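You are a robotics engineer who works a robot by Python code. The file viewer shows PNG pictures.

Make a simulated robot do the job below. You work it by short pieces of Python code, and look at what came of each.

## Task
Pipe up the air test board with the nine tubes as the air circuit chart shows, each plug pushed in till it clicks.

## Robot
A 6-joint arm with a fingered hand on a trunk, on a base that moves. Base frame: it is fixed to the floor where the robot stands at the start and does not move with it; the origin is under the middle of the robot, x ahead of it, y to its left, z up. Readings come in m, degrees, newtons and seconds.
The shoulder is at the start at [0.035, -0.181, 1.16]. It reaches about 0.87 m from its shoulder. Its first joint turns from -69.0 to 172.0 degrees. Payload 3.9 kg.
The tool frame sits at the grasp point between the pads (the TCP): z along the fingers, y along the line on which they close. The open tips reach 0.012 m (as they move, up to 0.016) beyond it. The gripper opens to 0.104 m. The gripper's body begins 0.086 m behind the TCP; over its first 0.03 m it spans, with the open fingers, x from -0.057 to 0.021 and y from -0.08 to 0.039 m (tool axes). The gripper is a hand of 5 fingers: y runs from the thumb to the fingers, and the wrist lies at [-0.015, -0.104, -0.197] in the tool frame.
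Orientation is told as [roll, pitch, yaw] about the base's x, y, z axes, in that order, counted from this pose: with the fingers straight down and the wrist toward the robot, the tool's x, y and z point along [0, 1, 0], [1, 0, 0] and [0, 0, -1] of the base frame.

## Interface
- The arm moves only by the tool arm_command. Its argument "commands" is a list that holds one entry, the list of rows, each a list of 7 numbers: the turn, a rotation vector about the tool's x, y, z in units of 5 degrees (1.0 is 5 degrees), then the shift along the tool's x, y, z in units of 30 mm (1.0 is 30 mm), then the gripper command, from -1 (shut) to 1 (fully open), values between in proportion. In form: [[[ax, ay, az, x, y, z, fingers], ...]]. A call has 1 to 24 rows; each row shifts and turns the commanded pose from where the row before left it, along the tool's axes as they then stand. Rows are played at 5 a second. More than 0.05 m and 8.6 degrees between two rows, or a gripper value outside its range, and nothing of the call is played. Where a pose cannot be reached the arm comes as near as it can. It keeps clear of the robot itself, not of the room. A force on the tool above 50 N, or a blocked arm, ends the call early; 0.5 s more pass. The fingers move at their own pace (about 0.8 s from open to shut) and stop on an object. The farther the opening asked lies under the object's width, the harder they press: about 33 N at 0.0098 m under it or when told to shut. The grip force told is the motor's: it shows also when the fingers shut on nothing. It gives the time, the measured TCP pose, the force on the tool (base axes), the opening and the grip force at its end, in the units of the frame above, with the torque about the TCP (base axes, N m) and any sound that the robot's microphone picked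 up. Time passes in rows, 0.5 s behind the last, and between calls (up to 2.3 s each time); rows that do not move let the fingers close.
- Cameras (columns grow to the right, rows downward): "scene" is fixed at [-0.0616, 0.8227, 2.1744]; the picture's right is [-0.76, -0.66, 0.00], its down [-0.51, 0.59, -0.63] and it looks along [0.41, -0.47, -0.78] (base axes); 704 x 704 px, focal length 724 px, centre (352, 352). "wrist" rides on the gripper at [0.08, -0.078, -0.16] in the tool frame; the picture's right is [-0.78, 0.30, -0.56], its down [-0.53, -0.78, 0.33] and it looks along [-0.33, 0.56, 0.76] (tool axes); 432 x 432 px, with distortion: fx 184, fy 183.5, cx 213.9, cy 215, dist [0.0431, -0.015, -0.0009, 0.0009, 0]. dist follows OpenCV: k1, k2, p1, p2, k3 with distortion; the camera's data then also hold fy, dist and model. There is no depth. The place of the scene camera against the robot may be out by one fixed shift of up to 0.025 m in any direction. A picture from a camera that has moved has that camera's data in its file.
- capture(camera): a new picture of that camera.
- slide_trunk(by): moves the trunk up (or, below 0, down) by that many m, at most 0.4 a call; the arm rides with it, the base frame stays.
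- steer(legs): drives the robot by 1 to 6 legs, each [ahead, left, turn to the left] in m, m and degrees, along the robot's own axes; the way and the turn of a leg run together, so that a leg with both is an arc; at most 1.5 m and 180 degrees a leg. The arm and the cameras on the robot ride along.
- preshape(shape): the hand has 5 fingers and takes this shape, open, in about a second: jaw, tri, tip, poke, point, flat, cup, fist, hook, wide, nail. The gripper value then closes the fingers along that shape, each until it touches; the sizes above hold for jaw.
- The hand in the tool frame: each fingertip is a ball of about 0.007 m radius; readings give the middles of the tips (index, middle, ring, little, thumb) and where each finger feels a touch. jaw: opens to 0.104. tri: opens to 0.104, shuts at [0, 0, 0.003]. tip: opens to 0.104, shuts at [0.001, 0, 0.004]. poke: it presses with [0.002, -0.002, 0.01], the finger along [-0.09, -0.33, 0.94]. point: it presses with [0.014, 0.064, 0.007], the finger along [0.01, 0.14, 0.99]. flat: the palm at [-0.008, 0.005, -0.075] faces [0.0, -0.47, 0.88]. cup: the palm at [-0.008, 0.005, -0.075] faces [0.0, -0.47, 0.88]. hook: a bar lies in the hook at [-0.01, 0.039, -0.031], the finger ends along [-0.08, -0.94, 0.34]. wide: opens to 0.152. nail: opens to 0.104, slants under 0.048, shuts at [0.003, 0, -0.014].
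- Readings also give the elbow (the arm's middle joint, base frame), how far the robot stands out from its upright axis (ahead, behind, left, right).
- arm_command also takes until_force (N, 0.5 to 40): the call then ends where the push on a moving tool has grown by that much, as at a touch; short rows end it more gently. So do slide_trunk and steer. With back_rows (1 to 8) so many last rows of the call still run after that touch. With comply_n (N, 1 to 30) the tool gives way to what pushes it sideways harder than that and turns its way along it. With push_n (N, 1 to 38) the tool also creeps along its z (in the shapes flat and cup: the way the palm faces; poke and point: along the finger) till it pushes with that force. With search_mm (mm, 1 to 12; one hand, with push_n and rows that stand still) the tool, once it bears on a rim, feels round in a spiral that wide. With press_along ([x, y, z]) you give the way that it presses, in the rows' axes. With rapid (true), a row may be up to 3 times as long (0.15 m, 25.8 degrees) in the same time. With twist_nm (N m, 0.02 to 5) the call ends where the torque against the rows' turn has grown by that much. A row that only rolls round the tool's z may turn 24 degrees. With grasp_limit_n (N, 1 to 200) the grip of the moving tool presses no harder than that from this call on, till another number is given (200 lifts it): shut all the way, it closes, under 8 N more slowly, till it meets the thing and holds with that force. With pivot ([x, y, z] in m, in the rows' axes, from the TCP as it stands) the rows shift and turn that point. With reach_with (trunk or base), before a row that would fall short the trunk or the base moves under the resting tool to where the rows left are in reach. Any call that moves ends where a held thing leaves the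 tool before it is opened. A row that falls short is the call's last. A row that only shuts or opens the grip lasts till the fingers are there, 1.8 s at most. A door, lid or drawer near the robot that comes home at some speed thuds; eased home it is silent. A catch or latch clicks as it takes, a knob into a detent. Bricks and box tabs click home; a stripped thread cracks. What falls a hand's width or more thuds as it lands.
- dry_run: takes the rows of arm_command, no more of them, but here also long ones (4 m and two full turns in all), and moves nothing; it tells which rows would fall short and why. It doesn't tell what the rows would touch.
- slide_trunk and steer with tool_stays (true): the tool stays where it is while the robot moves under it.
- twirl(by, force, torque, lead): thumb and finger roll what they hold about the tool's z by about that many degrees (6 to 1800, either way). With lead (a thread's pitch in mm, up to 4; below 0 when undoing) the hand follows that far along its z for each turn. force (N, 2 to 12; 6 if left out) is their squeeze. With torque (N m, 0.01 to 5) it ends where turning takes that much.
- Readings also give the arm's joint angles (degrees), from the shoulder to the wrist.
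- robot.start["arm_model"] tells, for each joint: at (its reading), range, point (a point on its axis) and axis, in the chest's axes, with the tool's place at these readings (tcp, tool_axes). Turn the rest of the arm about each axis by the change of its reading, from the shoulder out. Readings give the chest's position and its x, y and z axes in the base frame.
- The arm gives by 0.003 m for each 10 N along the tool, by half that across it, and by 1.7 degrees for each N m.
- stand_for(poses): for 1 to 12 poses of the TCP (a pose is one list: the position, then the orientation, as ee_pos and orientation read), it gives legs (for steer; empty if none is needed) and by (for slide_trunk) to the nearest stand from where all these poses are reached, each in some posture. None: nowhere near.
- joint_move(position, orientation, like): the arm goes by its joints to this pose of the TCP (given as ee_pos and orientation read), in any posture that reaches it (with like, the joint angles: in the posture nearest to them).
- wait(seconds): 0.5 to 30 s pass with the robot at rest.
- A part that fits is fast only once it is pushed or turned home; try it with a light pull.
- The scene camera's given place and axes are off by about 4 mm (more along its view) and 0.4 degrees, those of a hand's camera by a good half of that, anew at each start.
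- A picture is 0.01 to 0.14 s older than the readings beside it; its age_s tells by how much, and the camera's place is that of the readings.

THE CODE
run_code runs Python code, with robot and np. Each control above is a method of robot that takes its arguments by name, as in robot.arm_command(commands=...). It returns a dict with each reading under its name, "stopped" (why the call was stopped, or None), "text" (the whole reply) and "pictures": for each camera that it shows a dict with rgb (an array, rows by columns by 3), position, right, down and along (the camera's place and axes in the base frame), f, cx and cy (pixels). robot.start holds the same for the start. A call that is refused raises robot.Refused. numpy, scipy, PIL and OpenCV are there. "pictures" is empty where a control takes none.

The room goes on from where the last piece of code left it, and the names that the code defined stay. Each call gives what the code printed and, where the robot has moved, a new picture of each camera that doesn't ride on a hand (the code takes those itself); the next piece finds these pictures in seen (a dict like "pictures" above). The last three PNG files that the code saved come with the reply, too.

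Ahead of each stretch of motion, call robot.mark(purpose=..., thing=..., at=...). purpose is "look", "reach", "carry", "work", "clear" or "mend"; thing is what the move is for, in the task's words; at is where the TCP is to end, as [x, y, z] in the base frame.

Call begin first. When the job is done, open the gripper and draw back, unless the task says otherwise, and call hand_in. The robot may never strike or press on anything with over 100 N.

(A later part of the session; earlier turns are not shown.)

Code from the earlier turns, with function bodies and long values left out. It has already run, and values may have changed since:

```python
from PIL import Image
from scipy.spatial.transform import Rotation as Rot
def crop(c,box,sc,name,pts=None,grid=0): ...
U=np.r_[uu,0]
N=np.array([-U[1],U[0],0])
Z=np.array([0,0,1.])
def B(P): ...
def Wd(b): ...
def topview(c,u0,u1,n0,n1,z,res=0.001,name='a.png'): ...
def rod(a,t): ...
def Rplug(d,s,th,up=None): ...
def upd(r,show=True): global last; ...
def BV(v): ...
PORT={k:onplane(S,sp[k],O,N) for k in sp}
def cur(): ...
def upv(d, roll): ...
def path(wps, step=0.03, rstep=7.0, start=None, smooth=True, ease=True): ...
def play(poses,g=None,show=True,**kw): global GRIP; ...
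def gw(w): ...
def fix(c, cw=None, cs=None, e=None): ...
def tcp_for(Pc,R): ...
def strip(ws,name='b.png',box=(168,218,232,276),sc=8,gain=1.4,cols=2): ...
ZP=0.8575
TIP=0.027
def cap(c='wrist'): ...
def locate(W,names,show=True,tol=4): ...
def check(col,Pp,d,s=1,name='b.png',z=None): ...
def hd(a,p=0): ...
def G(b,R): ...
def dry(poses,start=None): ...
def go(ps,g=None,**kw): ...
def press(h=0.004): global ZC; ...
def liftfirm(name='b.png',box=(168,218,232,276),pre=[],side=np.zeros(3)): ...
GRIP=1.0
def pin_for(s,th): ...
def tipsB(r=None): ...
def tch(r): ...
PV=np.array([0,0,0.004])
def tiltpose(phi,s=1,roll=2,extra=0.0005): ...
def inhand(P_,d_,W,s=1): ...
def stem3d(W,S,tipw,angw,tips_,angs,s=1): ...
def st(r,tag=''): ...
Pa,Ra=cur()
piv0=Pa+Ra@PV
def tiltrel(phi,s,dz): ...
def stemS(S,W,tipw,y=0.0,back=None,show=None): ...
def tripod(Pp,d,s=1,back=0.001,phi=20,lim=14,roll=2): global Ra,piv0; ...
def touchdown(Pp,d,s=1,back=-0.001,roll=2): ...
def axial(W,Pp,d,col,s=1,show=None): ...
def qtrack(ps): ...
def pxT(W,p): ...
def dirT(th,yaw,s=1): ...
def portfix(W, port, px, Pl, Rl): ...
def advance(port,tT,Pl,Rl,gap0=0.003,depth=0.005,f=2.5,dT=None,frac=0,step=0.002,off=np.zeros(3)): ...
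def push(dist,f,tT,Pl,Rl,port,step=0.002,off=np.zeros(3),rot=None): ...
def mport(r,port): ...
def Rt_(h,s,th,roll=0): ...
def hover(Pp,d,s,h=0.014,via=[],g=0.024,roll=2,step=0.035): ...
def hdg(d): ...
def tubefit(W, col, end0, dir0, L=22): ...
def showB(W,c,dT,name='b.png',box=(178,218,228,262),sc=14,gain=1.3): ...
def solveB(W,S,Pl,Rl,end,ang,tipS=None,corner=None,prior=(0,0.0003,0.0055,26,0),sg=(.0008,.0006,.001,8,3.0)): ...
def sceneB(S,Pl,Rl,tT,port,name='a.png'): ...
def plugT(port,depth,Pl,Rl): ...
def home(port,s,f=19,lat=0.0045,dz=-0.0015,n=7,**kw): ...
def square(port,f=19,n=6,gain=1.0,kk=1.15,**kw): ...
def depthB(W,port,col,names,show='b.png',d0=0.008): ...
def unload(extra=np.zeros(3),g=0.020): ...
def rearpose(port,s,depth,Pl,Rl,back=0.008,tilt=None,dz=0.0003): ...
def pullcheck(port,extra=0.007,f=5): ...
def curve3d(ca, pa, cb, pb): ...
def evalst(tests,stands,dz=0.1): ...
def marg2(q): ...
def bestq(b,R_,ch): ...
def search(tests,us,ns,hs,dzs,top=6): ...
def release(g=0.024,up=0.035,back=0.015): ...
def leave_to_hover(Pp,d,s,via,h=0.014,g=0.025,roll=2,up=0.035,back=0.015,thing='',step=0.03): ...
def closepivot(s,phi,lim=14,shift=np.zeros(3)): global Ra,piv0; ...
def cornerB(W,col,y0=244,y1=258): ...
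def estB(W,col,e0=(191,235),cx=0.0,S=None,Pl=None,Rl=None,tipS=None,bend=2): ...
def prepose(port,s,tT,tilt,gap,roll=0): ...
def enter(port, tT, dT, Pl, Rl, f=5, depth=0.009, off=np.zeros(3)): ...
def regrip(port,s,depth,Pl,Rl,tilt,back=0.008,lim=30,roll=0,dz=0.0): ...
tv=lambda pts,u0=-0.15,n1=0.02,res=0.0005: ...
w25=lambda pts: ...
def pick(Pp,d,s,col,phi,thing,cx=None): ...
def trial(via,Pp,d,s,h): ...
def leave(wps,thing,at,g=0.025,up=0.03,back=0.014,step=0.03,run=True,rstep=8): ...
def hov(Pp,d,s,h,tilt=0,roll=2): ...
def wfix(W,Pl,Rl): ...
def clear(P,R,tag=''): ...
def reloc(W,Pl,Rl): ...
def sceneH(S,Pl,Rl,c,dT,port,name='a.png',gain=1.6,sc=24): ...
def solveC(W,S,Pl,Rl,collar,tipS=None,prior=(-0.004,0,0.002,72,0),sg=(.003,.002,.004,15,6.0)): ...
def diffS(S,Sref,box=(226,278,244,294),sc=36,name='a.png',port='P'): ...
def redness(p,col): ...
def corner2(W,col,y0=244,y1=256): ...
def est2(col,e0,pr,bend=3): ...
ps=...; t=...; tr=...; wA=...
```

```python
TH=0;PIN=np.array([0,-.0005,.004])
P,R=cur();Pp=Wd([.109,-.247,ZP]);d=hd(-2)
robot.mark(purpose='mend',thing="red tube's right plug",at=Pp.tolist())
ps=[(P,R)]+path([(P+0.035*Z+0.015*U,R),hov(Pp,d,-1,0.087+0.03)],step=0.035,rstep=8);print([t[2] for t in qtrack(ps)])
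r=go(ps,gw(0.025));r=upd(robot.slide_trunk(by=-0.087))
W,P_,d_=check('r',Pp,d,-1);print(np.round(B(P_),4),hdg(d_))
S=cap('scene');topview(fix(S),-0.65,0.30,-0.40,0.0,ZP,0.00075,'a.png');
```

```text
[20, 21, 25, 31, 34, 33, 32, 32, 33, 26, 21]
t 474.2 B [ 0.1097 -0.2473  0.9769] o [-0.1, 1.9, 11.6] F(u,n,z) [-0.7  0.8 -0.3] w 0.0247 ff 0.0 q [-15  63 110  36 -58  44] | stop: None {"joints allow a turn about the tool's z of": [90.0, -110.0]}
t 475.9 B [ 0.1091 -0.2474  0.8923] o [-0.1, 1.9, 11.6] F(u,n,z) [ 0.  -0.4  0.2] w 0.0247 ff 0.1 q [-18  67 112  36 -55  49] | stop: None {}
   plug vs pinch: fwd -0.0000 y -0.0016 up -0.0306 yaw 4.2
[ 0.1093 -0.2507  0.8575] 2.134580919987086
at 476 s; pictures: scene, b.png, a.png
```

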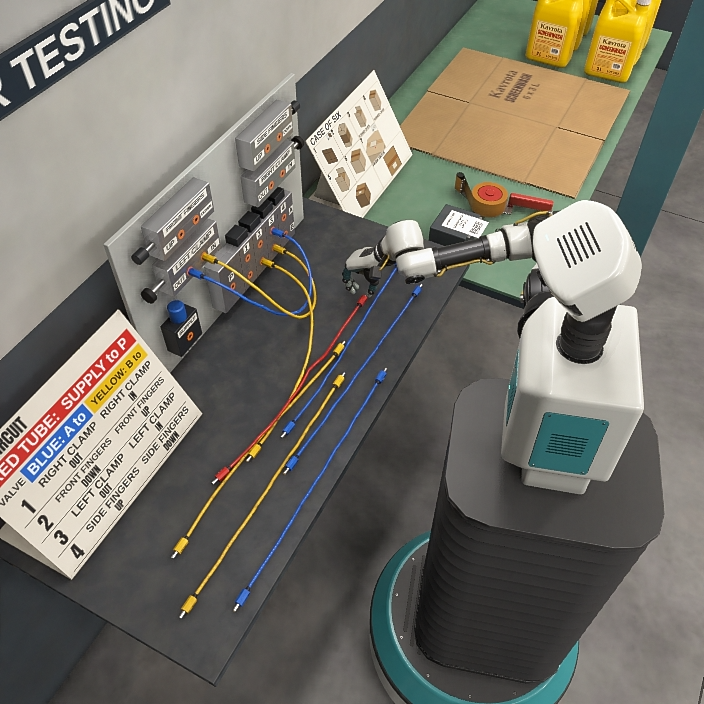

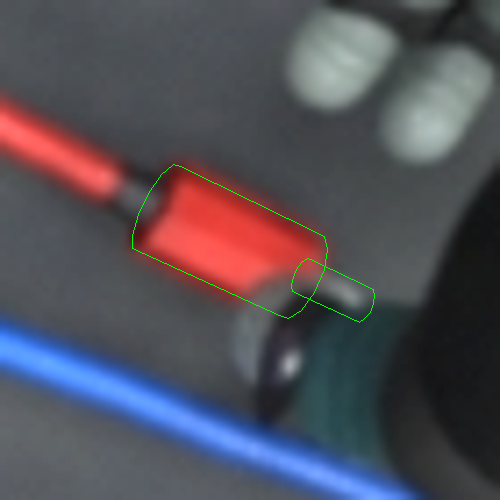

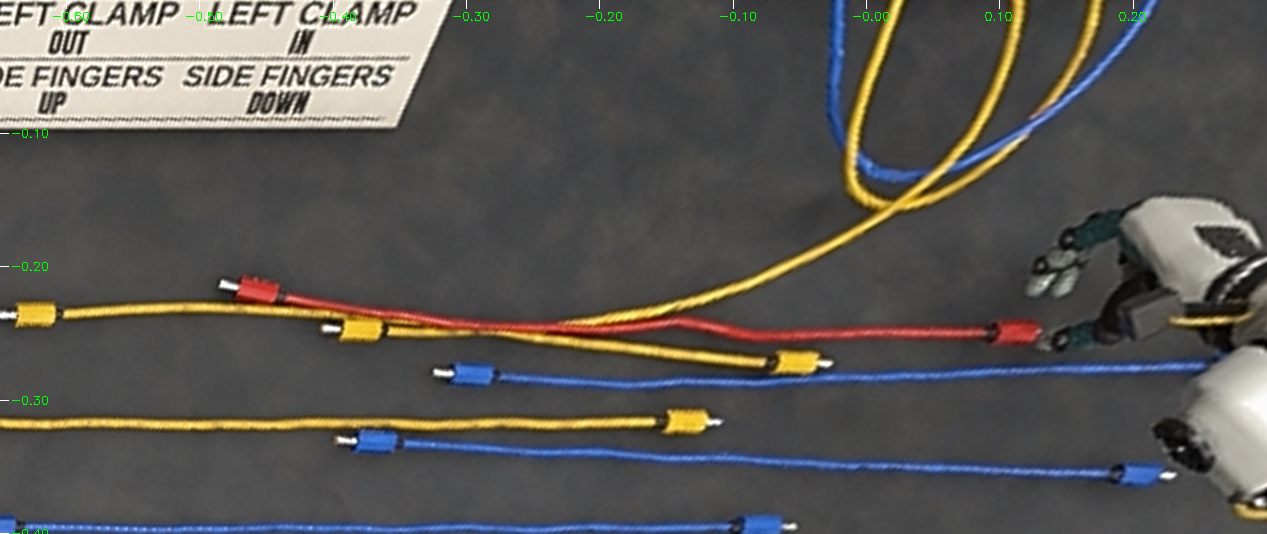

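```python
def closepivot2(s,phi,lim=15,shift=np.zeros(3),dz1=0.0003):
    global Ra,piv0
    P,R=cur()
    r=play([(P+shift,R)]*2,[GRIP,-1],grasp_limit_n=5,show=False);st(r,'close');Wa=cap()
    assert r['grip_width']>0.007
    fz=r['wrist_force'][2];Pa,Ra=cur();Pa=Pa+Z*(max(fz,0)*0.0003-0.0006);piv0=Pa+Ra@PV;k=int(np.ceil(phi/7.0))
    ps=[tiltrel(phi*i/k,s,dz1*i/k) for i in range(1,k+1)]
    r=play(ps,-1,show=False);st(r,'pivot');Wb=cap()
    P,R=cur()
    r=play([(P+0.002*Z,R),(P+0.005*Z,R)],-1,grasp_limit_n=lim,show=False);st(r,'firm');Wc=cap()
    return [Wa,Wb,Wc]
def pick2(Pp,d,s,col,phi,thing,cx=None,lim=15,dz1=0.0003):
    cx=(0.0003 if s<0 else -0.0008) if cx is None else cx
    touchdown(Pp,d,s=s,back=s*cx)
    Wt=cap();c,dT=axial(Wt,Pp,d,col,s=s,show='a.png');P,R=cur()
    assert np.abs(c[:2]).max()<0.005
    sh=np.clip(np.array([c[0]-cx,c[1]+0.0008,0]),-.003,.003)
    robot.mark(purpose='work',thing=thing,at=(Pp+0.010*Z).tolist())
    Ws=closepivot2(s,phi,lim,shift=R@sh,dz1=dz1)
    strip([Wt]+Ws,'b.png',cols=2,sc=8,gain=1.3,box=(165,215,232,272));return Ws
GRIP=gw(0.023)
r=go(path([hov(P_,d_,-1,0.012)],step=0.012,rstep=5,ease=False),GRIP,show=False)
Ws=pick2(P_,d_,-1,'r',20,"red tube's right plug",lim=16)
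W=Ws[-1];e=tubefit(W,'r',(189,235),(-1,-0.8));co=corner2(W,'r');print(e,co)
c,dT=solveB(W,None,None,None,e[0],e[1],None,co,prior=(0.0,0.0,0.005,17,0),sg=(.0012,.0008,.001,10,3.0));showB(W,c,dT,'c.png',gain=1.6)
```

```text
touch z 0.8643 w 23.6 ff 0.1 F [ 0.1 -0.3 -0.4] stopped in row 3: the force on the tool changed by 
   tips [[8.7, 18.9, 3.6], [-9.1, 19.0, 3.8], [-0.5, -19.4, 3.4]] touch [None, None, None]
   in hand c [ 1.1 -1.2  5.5] theta 0.2 yaw -2.6 world pitch 0.0
close z 0.8652 w 9.7 ff 5.0 F [0.1 0.5 0.3]  
   tips [[8.6, 10.2, 4.3], [-8.9, 12.5, 4.5], [0.0, -14.0, 3.8]] touch [[0.3, -4.1, -0.8], [1.0, -5.1, -0.4], [-0.8, 6.6, 1.4]]
pivot z 0.8672 w 9.6 ff 3.0 F [-0.5  0.   0.9]  
   tips [[8.4, 10.3, 4.2], [-9.7, 10.0, 2.3], [-0.4, -11.1, 2.1]] touch [[0.6, -4.9, -0.1], [2.6, -3.1, 7.6], [1.6, 5.1, 3.5]]
firm z 0.8724 w 8.5 ff 5.0 F [1.1 0.4 1.7]  
   tips [[7.9, 6.3, 2.7], [-8.9, 7.7, 2.3], [-0.2, -6.3, 1.3]] touch [[0.0, -4.0, 3.7], None, [3.7, 1.2, 5.3]]
(array([183.7123, 241.4666]), np.float64(33.64067362066706), array([0.0228, 6.5031])) 207.3125
c [ 4.9 -4.3  9.8] theta 29.7 yaw 12.3 tip [-18.    1.4  22.8] res [ 0.9 -1.7 -1.1  2.5]
at 481 s; pictures: scene, a.png, b.png, c.png
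```

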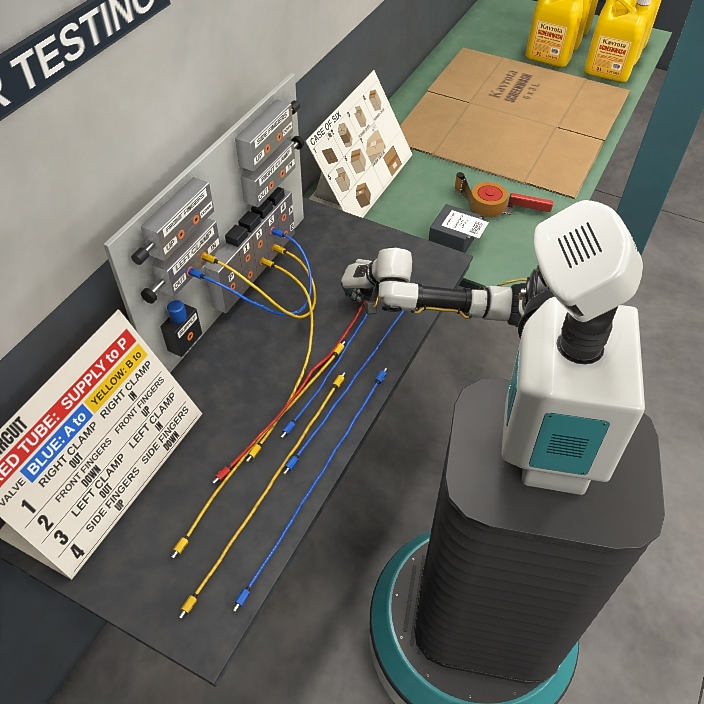

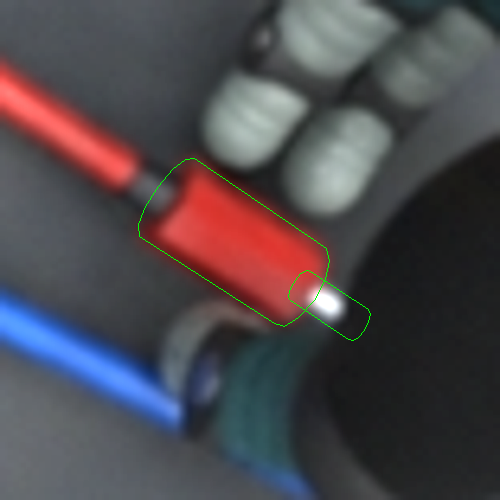

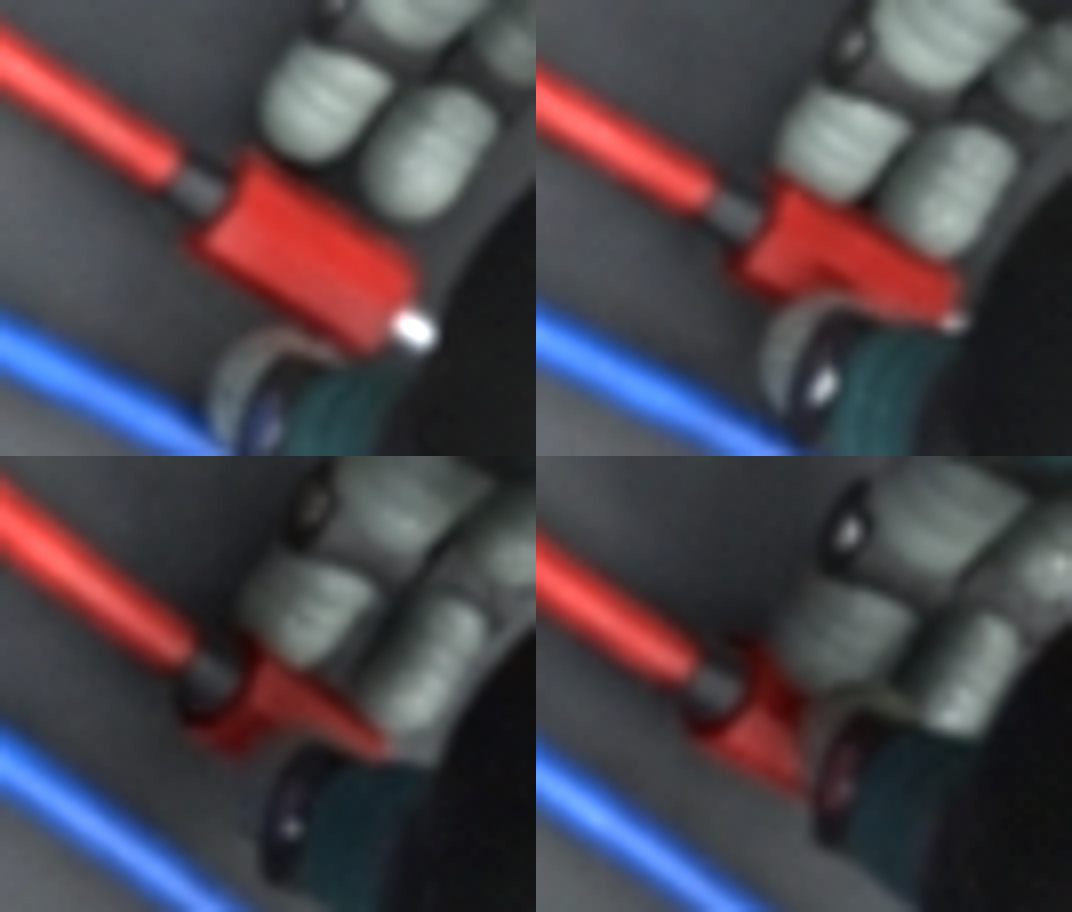

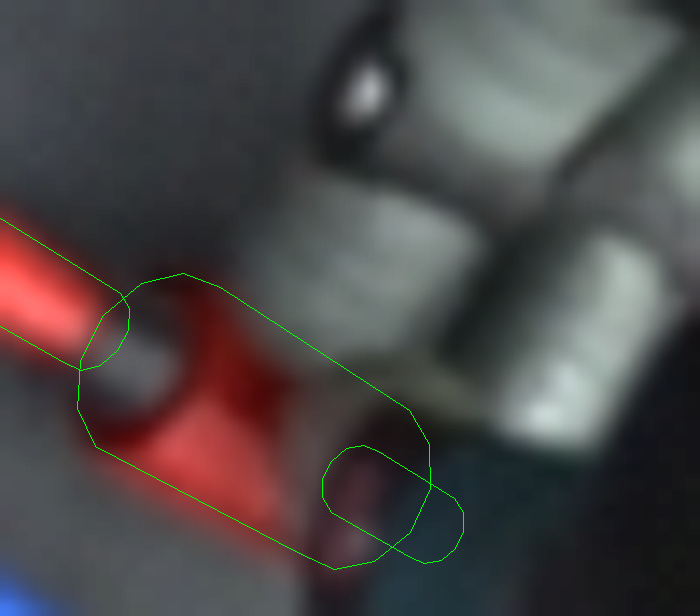

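```python
def touch2(Pp,d,s,back=0,roll=0.5,g=0.023):
    Rg=Rplug(d,s,0,upv(d,roll*s));Pc=Pp-back*d;P,R=cur();wps=[]
    if P[2]>0.872 or np.linalg.norm((P-tcp_for(Pc,Rg))[:2])>0.002 or Rot.from_matrix(R.T@Rg).magnitude()>0.06:
        r=play(path([(tcp_for(Pc+0.007*Z,Rg),Rg)],step=0.010,rstep=7,ease=False,smooth=False),gw(g),show=False)
    for k in range(3):
        r=play(path([(tcp_for(Pc-0.005*Z,Rg),Rg)],step=0.004,rstep=5,ease=False,smooth=False),gw(g),until_force=2.6,show=False);st(r,'touch')
        if any(t is not None for t in r['touch']) or r['wrist_force'][2]>1.2: break
    assert r['ee_pos'][2]<0.8655
def closepivot3(s,phi,lim=16,shift=np.zeros(3),droll=-7,push=2.5):
    P,R=cur()
    r=play([(P+shift,R)]*2,[GRIP,-1],grasp_limit_n=5,show=False);st(r,'close');Wa=cap()
    assert r['grip_width']>0.007
    Pa,Ra=cur();pv=np.array(r['fingertips'][0 if s<0 else 1]);w=Pa+Ra@pv;dw=s*Ra[:,0];dw=dw*[1,1,0];dw/=np.linalg.norm(dw);k=int(np.ceil(phi/6.9));ps=[]
    for i in range(1,k+1):
        R_=rod(dw,np.radians(droll*s*i/k))@Ra@rod(np.array([0,s,0.]),np.radians(phi*i/k));ps.append((w-R_@pv,R_))
    r=play(ps,-1,push_n=push,press_along=(ps[k//2][1].T@-Z).tolist(),show=False);st(r,'pivot');print('   o',r['orientation']);Wb=cap()
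    P,R=cur()
    r=play([(P+0.002*Z,R),(P+0.006*Z,R)],-1,grasp_limit_n=lim,show=False);st(r,'firm');Wc=cap()
    return [Wa,Wb,Wc]
def pick3(Pp,d,s,col,phi,thing,cx=None,lim=16,g=0.023,**kw):
    cx=(0.0003 if s<0 else -0.0008) if cx is None else cx
    touch2(Pp,d,s,back=s*cx,g=g)
    Wt=cap();c,dT=axial(Wt,Pp,d,col,s=s,show='a.png');P,R=cur()
    assert np.abs(c[:2]).max()<0.005
    sh=np.clip(np.array([c[0]-cx,c[1]+0.0008,0]),-.003,.003)
    robot.mark(purpose='work',thing=thing,at=(Pp+0.010*Z).tolist())
    Ws=closepivot3(s,phi,lim,shift=R@sh,**kw)
    strip([Wt]+Ws,'b.png',cols=2,sc=8,gain=1.3,box=(165,215,232,272));return Ws
robot.mark(purpose='mend',thing="red tube's right plug",at=P_.tolist())
P,R=cur()
r=play([(P+0.002*Z,R)]+path([hov(P_,d_,-1,0.009,roll=0.5)],step=0.01,rstep=7,ease=False),gw(0.023),show=False)
W,P_,d_=check('r',P_,d_,-1);print(np.round(B(P_),4),hdg(d_))
```

```text
plug vs pinch: fwd 0.0021 y -0.0047 up -0.0092 yaw 21.0
[ 0.1105 -0.2547  0.8575] 23.81888463571698
at 483 s; pictures: scene, b.png
```

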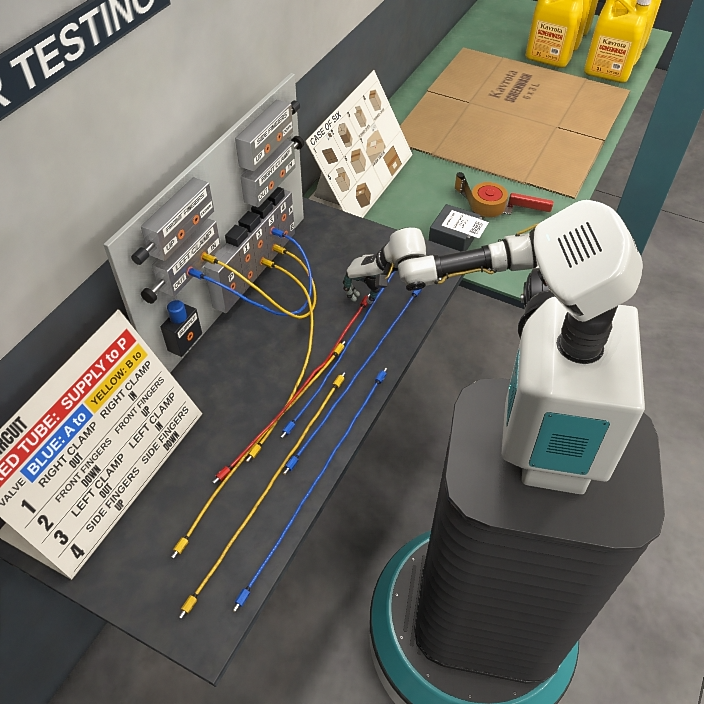

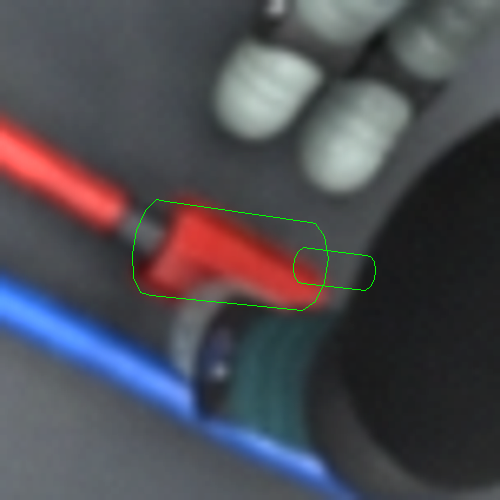

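```python
topview(fix(W),0.04,0.16,-0.30,-0.22,ZP,0.00015,'b.png');S=cap('scene');topview(fix(S),-0.2,0.2,-0.32,-0.2,ZP,0.0004,'a.png');print(np.round(B(cur()[0]),4))
```

```text
[ 0.107  -0.2492  0.8714]
at 483 s; pictures: b.png, a.png
```

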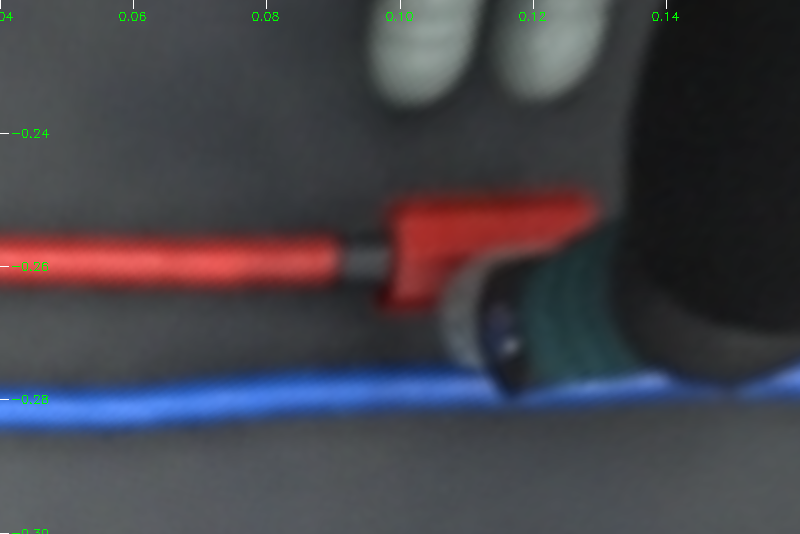

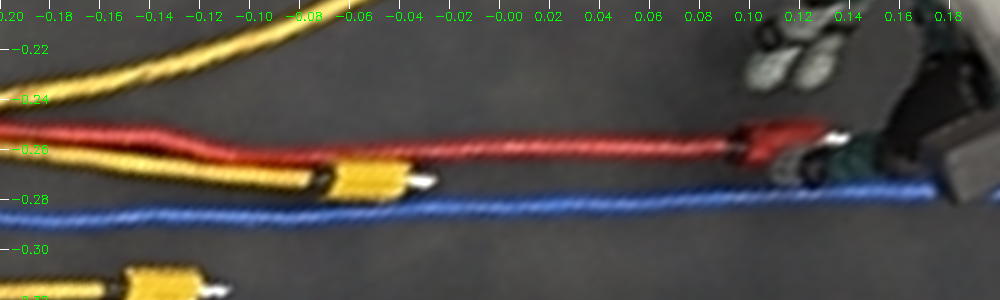

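```python
Rg=Rplug(hd(3),-1,0,upv(hd(3),-0.5))
def TP(u,n,z): return (Wd([u,n,z]),Rg)
r=play([TP(.112,-.2545,.8715),TP(.112,-.2545,.8668),TP(.112,-.2505,.8665),TP(.112,-.246,.8665),TP(.112,-.2495,.8665)],gw(0.023),show=False);st(r,'nudge')
W,P_,d_=check('r',Wd([.1125,-.2515,ZP]),hd(4),-1);print(np.round(B(P_),4),hdg(d_))
topview(fix(W),0.04,0.16,-0.30,-0.22,ZP,0.00015,'a.png');
```

```text
nudge z 0.8671 w 23.9 ff 0.0 F [ 1.1 -0.3  4.2]  
   tips [[9.5, 18.2, 3.8], [-9.4, 18.5, 3.5], [-0.3, -20.0, 3.1]] touch [None, None, None]
   plug vs pinch: fwd -0.0018 y -0.0041 up -0.0064 yaw 4.5
[ 0.1126 -0.2537  0.8575] 7.525978715943432
at 484 s; pictures: scene, b.png, a.png
```

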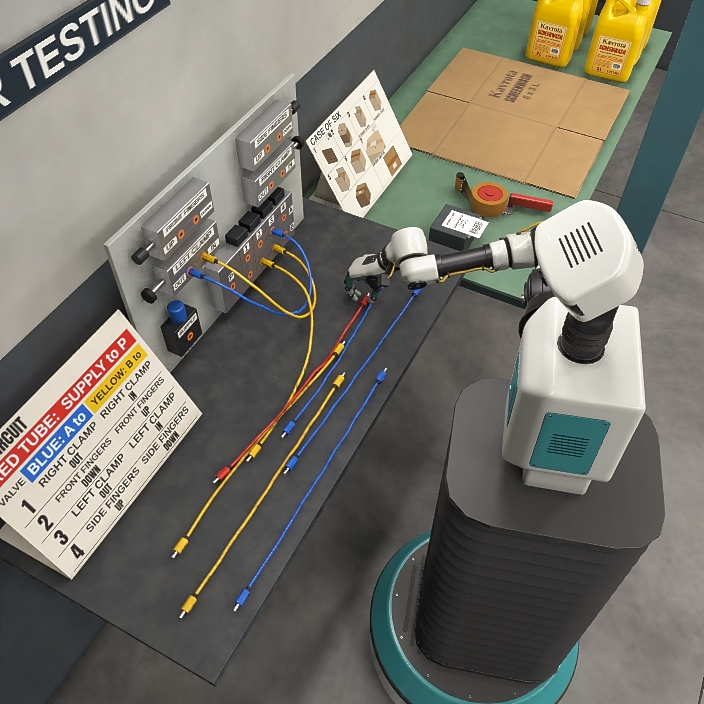

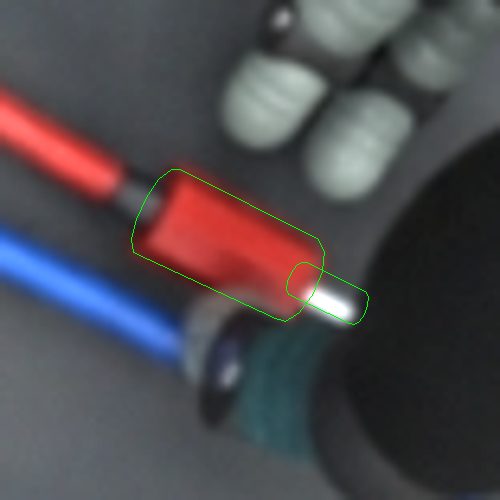

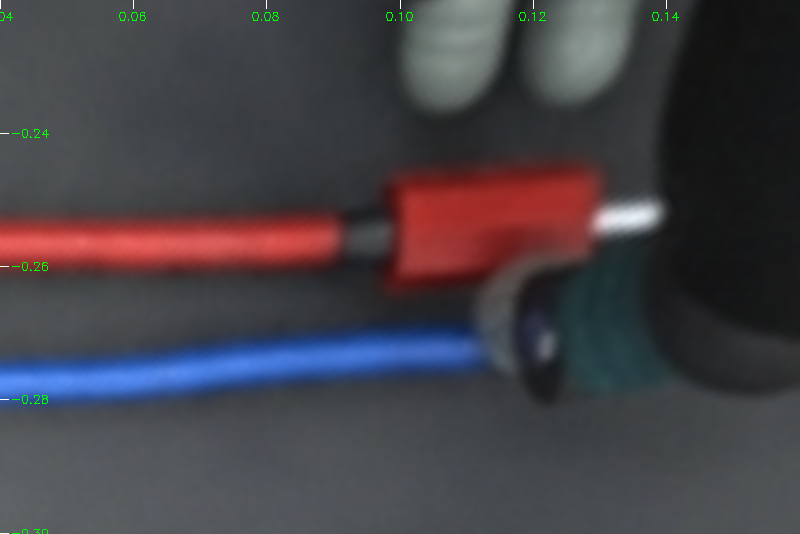

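```python
P,R=cur()
r=play([(P+0.0003*Z,R),(P-0.002*N,R),(P-0.003*N,R),(P-0.003*N+0.006*Z,R),(P-0.003*N+0.006*Z,R)],[gw(0.034),gw(0.046),gw(0.046),gw(0.046),gw(0.023)],show=False);st(r,'part')
W,P_,d_=check('r',P_,d_,-1);print(np.round(B(P_),4),hdg(d_))
topview(fix(W),0.04,0.16,-0.31,-0.22,ZP,0.00015,'a.png');
```

```text
part z 0.8712 w 22.5 ff 0.0 F [ 1.1 -0.2 -0.2]  
   tips [[9.0, 16.9, 3.8], [-8.9, 17.3, 2.6], [-0.5, -16.6, 2.4]] touch [None, None, None]
   plug vs pinch: fwd -0.0013 y -0.0000 up -0.0104 yaw 7.3
[ 0.1113 -0.2533  0.8575] 10.281786226723886
at 488 s; pictures: scene, b.png, a.png
```

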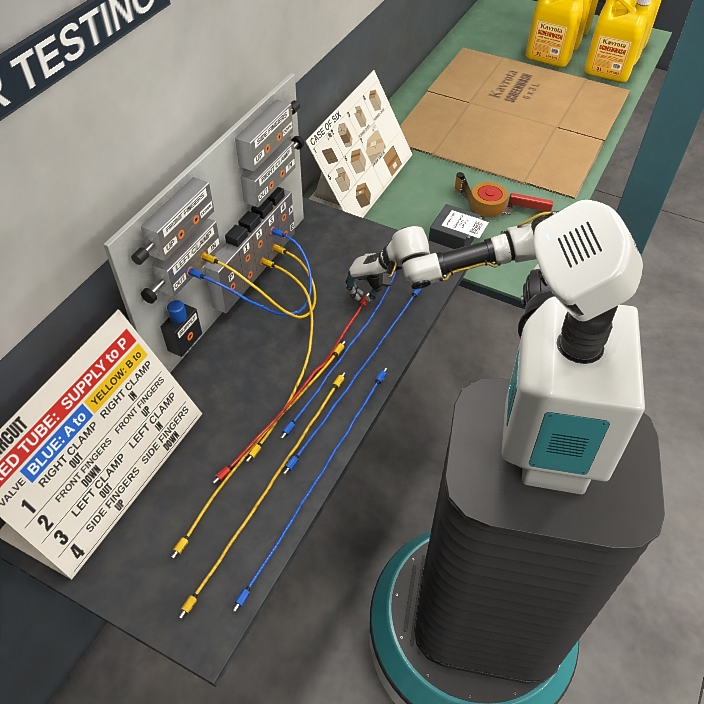

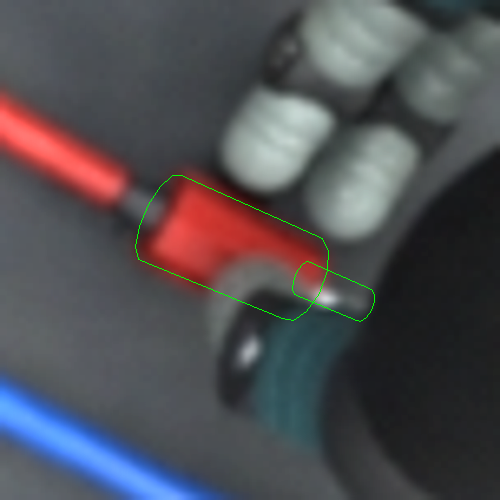

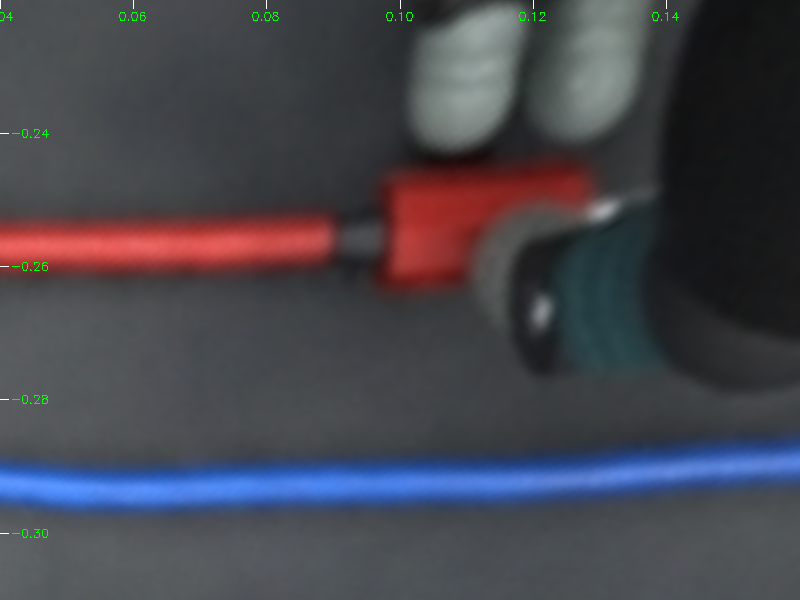

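```python
P_=Wd([.1118,-.2538,ZP]);d_=hd(5)
Ws=pick3(P_,d_,-1,'r',20,"red tube's right plug",lim=16,g=0.026)
W=Ws[-1];e=tubefit(W,'r',(189,235),(-1,-0.8));co=corner2(W,'r');print(e,co)
c,dT=solveB(W,None,None,None,e[0],e[1],None,co,prior=(0.0,0.0,0.005,17,0),sg=(.0012,.0008,.001,10,3.0));showB(W,c,dT,'c.png',gain=1.6)
```

```text
touch z 0.8627 w 26.7 ff 0.0 F [0.6 0.3 0.5] stopped in row 4: the force on the tool changed by 
   tips [[8.4, 19.8, 3.6], [-8.5, 20.8, 3.7], [0.2, -21.0, 3.5]] touch [None, None, None]
Traceback (most recent call last):
  File "code263", line 2, in <module>
    Ws=pick3(P_,d_,-1,'r',20,"red tube's right plug",lim=16,g=0.026)
  File "code259", line 22, in pick3
    touch2(Pp,d,s,back=s*cx,g=g)
    ~~~~~~^^^^^^^^^^^^^^^^^^^^^^
  File "code259", line 7, in touch2
    if any(t is not None for t in r['touch']) or r['wrist_force'][2]>1.2: break
                                  ~^^^^^^^^^
KeyError: 'touch'
at 489 s; pictures: scene
```

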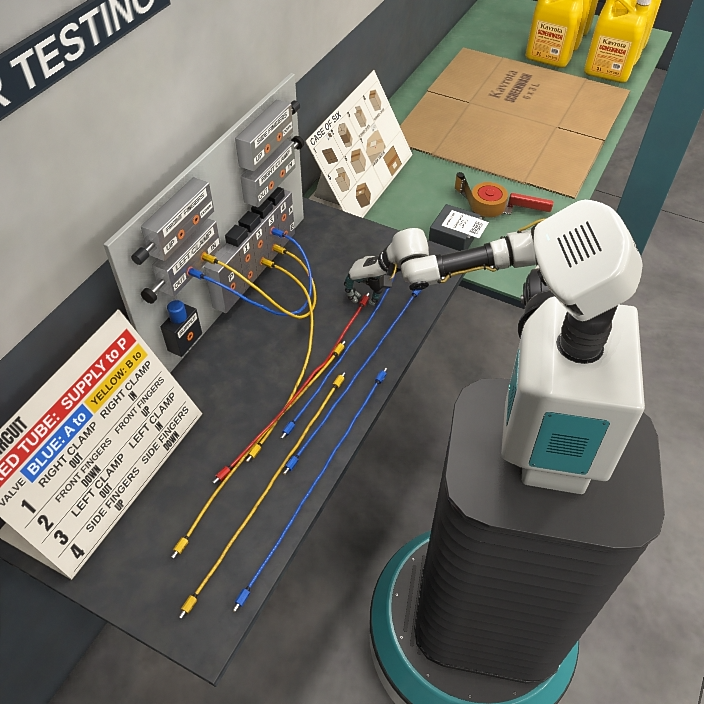

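```python
def touch2(Pp,d,s,back=0,roll=0.5,g=0.025):
    Rg=Rplug(d,s,0,upv(d,roll*s));Pc=Pp-back*d;P,R=cur();wps=[]
    if P[2]>0.874 or np.linalg.norm((P-tcp_for(Pc,Rg))[:2])>0.002 or Rot.from_matrix(R.T@Rg).magnitude()>0.06: wps.append((tcp_for(Pc+0.008*Z,Rg),Rg))
    wps.append((tcp_for(Pc-0.005*Z,Rg),Rg))
    r=play(path(wps,step=0.006,rstep=5,ease=False,smooth=False),gw(g),until_force=2.4,show=False);st(r,'touch')
    assert r['stopped'] and r['ee_pos'][2]<0.8637
def rest3(Pp,d,s,col,phi,thing,cx,lim=16,**kw):
    Wt=cap();c,dT=axial(Wt,Pp,d,col,s=s,show='a.png');P,R=cur()
    assert np.abs(c[:2]).max()<0.005
    sh=np.clip(np.array([c[0]-cx,c[1]+0.0008,0.0006]),-.003,.003)
    robot.mark(purpose='work',thing=thing,at=(Pp+0.010*Z).tolist())
    Ws=closepivot3(s,phi,lim,shift=R@sh,**kw)
    strip([Wt]+Ws,'b.png',cols=2,sc=8,gain=1.3,box=(165,215,232,272));return Ws
def pick3(Pp,d,s,col,phi,thing,cx=None,lim=16,g=0.025,**kw):
    cx=(0.0003 if s<0 else -0.0008) if cx is None else cx
    touch2(Pp,d,s,back=s*cx,g=g);return rest3(Pp,d,s,col,phi,thing,cx,lim,**kw)
Ws=rest3(P_,d_,-1,'r',20,"red tube's right plug",0.0003)
W=Ws[-1];e=tubefit(W,'r',(189,235),(-1,-0.8));co=corner2(W,'r');print(e,co)
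c,dT=solveB(W,None,None,None,e[0],e[1],None,co,prior=(0.0,0.0,0.005,17,0),sg=(.0012,.0008,.001,10,3.0));showB(W,c,dT,'c.png',gain=1.6)
```

```text
in hand c [ 0.5 -1.7  5.5] theta -0.2 yaw -0.3 world pitch 0.0
close z 0.8619 w 12.2 ff 0.1 F [ 0.  -1.1  3.5]  
   tips [[8.9, 14.2, 3.7], [-8.7, 12.1, 4.2], [0.4, -15.6, 3.6]] touch [None, [-0.2, -5.8, 0.2], [3.6, -1.2, 8.1]]
pivot z 0.8640 w 9.8 ff 4.5 F [-0.3 -0.   2.5]  
   tips [[8.2, 13.3, 3.6], [-7.9, 11.3, 4.5], [0.4, -13.3, 3.0]] touch [[1.0, -6.4, 0.6], [0.6, -4.0, -0.1], [0.5, 3.0, 2.8]]
   o [-19.6, -6.7, 18.3]
firm z 0.8683 w 9.4 ff 16.1 F [-0.9 -0.2 -0.1]  
   tips [[8.2, 11.9, 4.3], [-8.6, 10.9, 4.4], [0.0, -11.6, 3.4]] touch [[0.2, -4.7, -0.9], [-0.4, -3.6, -0.7], [0.1, 3.4, -0.5]]
(array([187.7733, 234.4521]), np.float64(40.2434413724714), array([0.0075, 6.4675])) 216.8125
c [ 0.5 -0.4  5.4] theta 11.3 yaw -0.5 tip [-26.   -0.7  10.7] res [ 0.3 -0.2 -1.  -0.1]
at 492 s; pictures: scene, a.png, b.png, c.png
```

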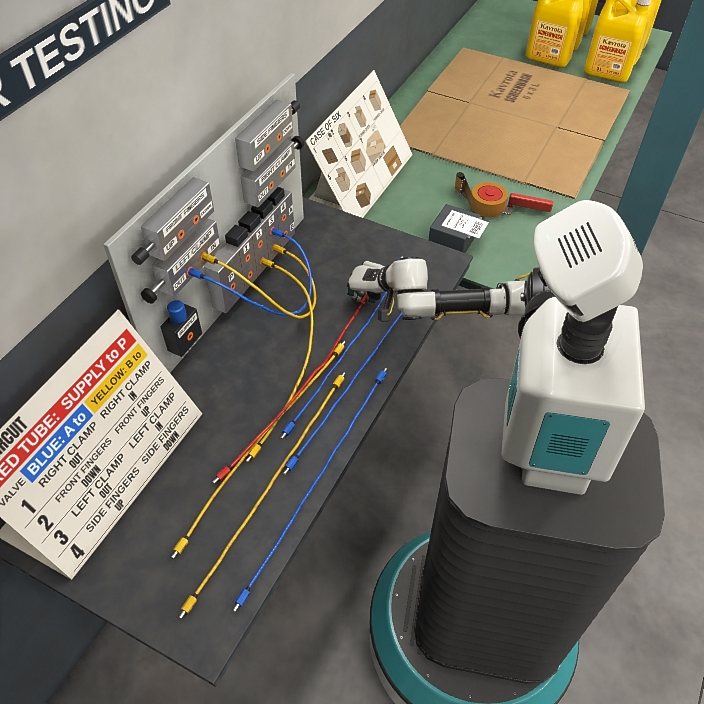

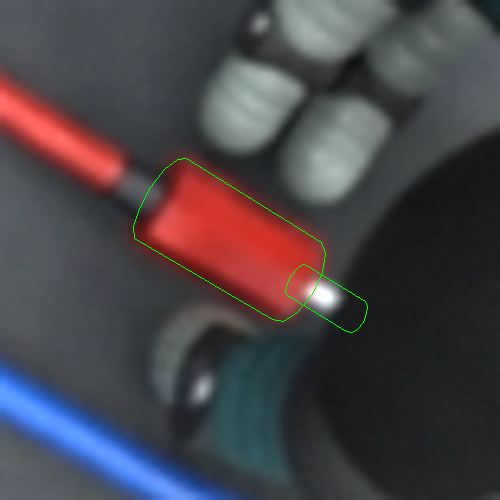

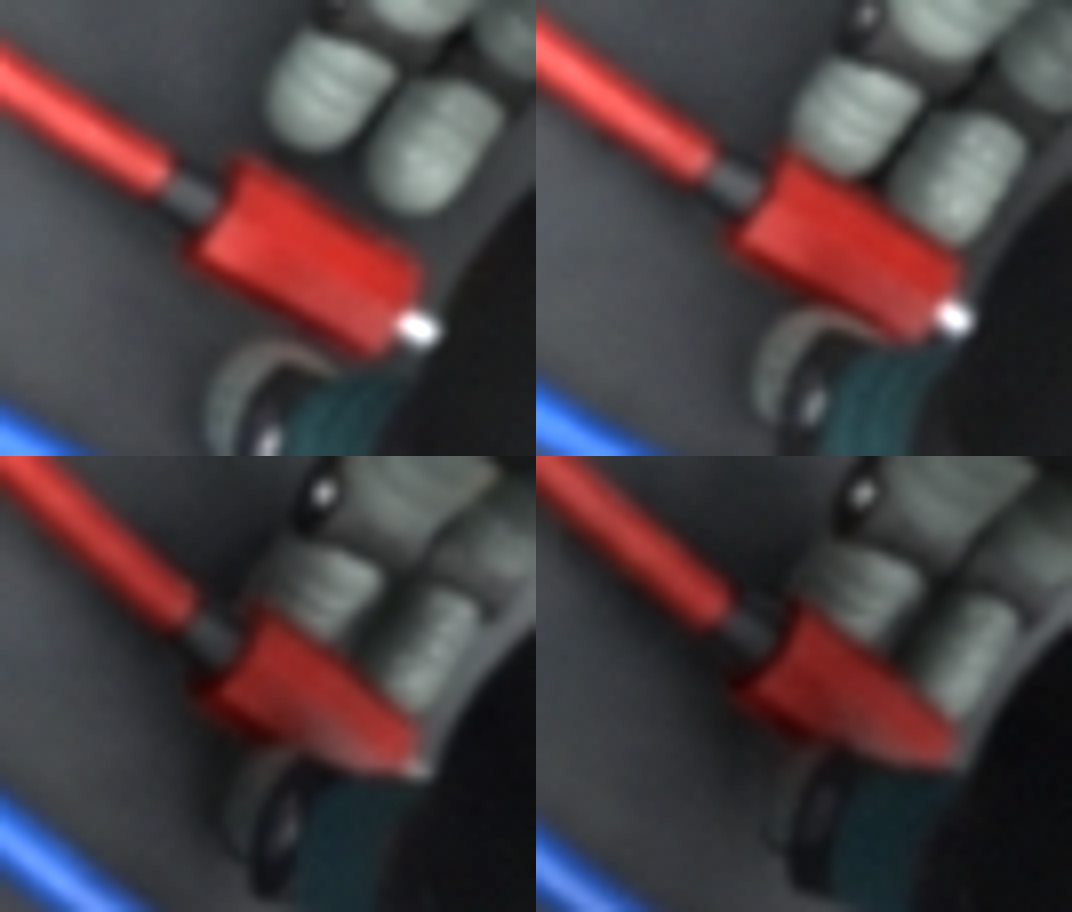

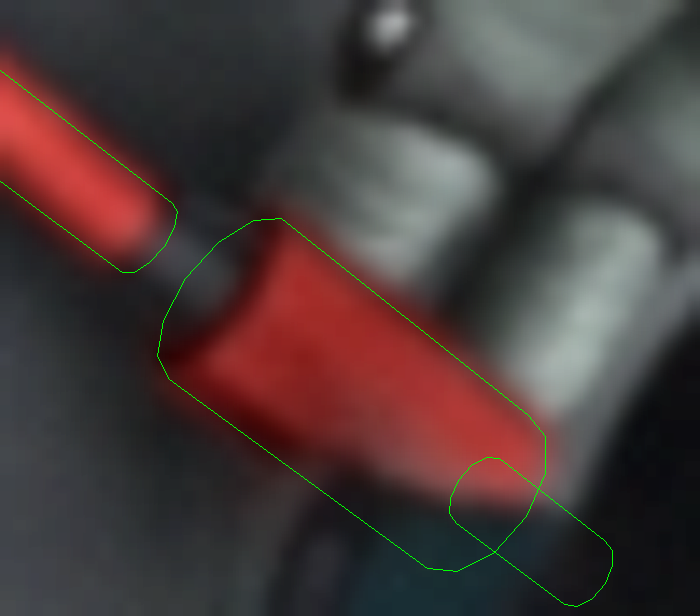

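```python
c=np.array([0.0003,-0.0003,0.0046]);dT=dirT(16,0,-1);tT=c+TIP*dT;PIN=c.copy()
Pq,Rq=prepose('P',-1,tT,29,0.008,0)
wps=[G((.10,-.245,.895),Rt_(10,-1,19,-5)),G((.035,-.20,.96),Rt_(42,-1,21,-3)),G((-.015,-.13,.975),Rt_(72,-1,24,0)),G((-.052,-.07,.962),Rt_(88,-1,27,0)),(Pq,Rq)]
ps=path(wps,step=0.02,rstep=5.5);mg=[t[2] for t in qtrack(ps)];print(len(ps),mg)
robot.mark(purpose='carry',thing="red tube's plug to port P",at=Pq.tolist())
r=go(ps,-1,show=False);st(r)
W,e0,c,dT=est2('r',(189,235),(0.0003,-0.0003,0.0048,17,0),bend=1);tT=c+TIP*dT
Pl,Rl=locate(W,['1A','1B','SUP'],tol=7)
print('tip-port',np.round(BV(Pl+Rl@tT-PORT['P'])*1000,1),np.round(BV(Rl@dT),2))
showB(W,c,dT,gain=1.6);S=cap('scene');sceneH(S,Pl,Rl,c,dT,'P',gain=1.5);Image.fromarray(W['rgb']).resize((864,864),Image.BICUBIC).save('c.png')
```

```text
20 [31, 29, 28, 27, 27, 27, 27, 28, 30, 33, 36, 39, 36, 33, 32, 31, 30, 31, 33, 30]
 z 0.9484 w 8.5 ff 16.5 F [ 0.9 -0.   0.8]  
   tips [[9.5, 11.0, 4.0], [-8.6, 10.9, 4.4], [-0.8, -13.3, 3.2]] touch [[-0.3, -4.0, -0.7], [-0.2, -3.8, -0.7], [0.0, 4.6, -0.3]]
   end [187.9 235.6] ang 38.5 corner 215.8 c [ 0.7 -1.   5.8] theta 15.4 yaw 1.5 tip [-25.3  -0.3  13. ] res [ 0.2 -0.5 -0.7  0.3]
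1A ([2.35, 1.31], np.float64(1.11)); 1B ([2.28, 1.21], np.float64(1.11)); SUP ([0.84, 1.82], np.float64(1.41)); 
loc-read [-0.     -0.0028 -0.0015] rms px 0.15
tip-port [-0.8 -8.1 -3.5] [-0.03  0.97  0.23]
at 498 s; pictures: scene, b.png, a.png, c.png
```

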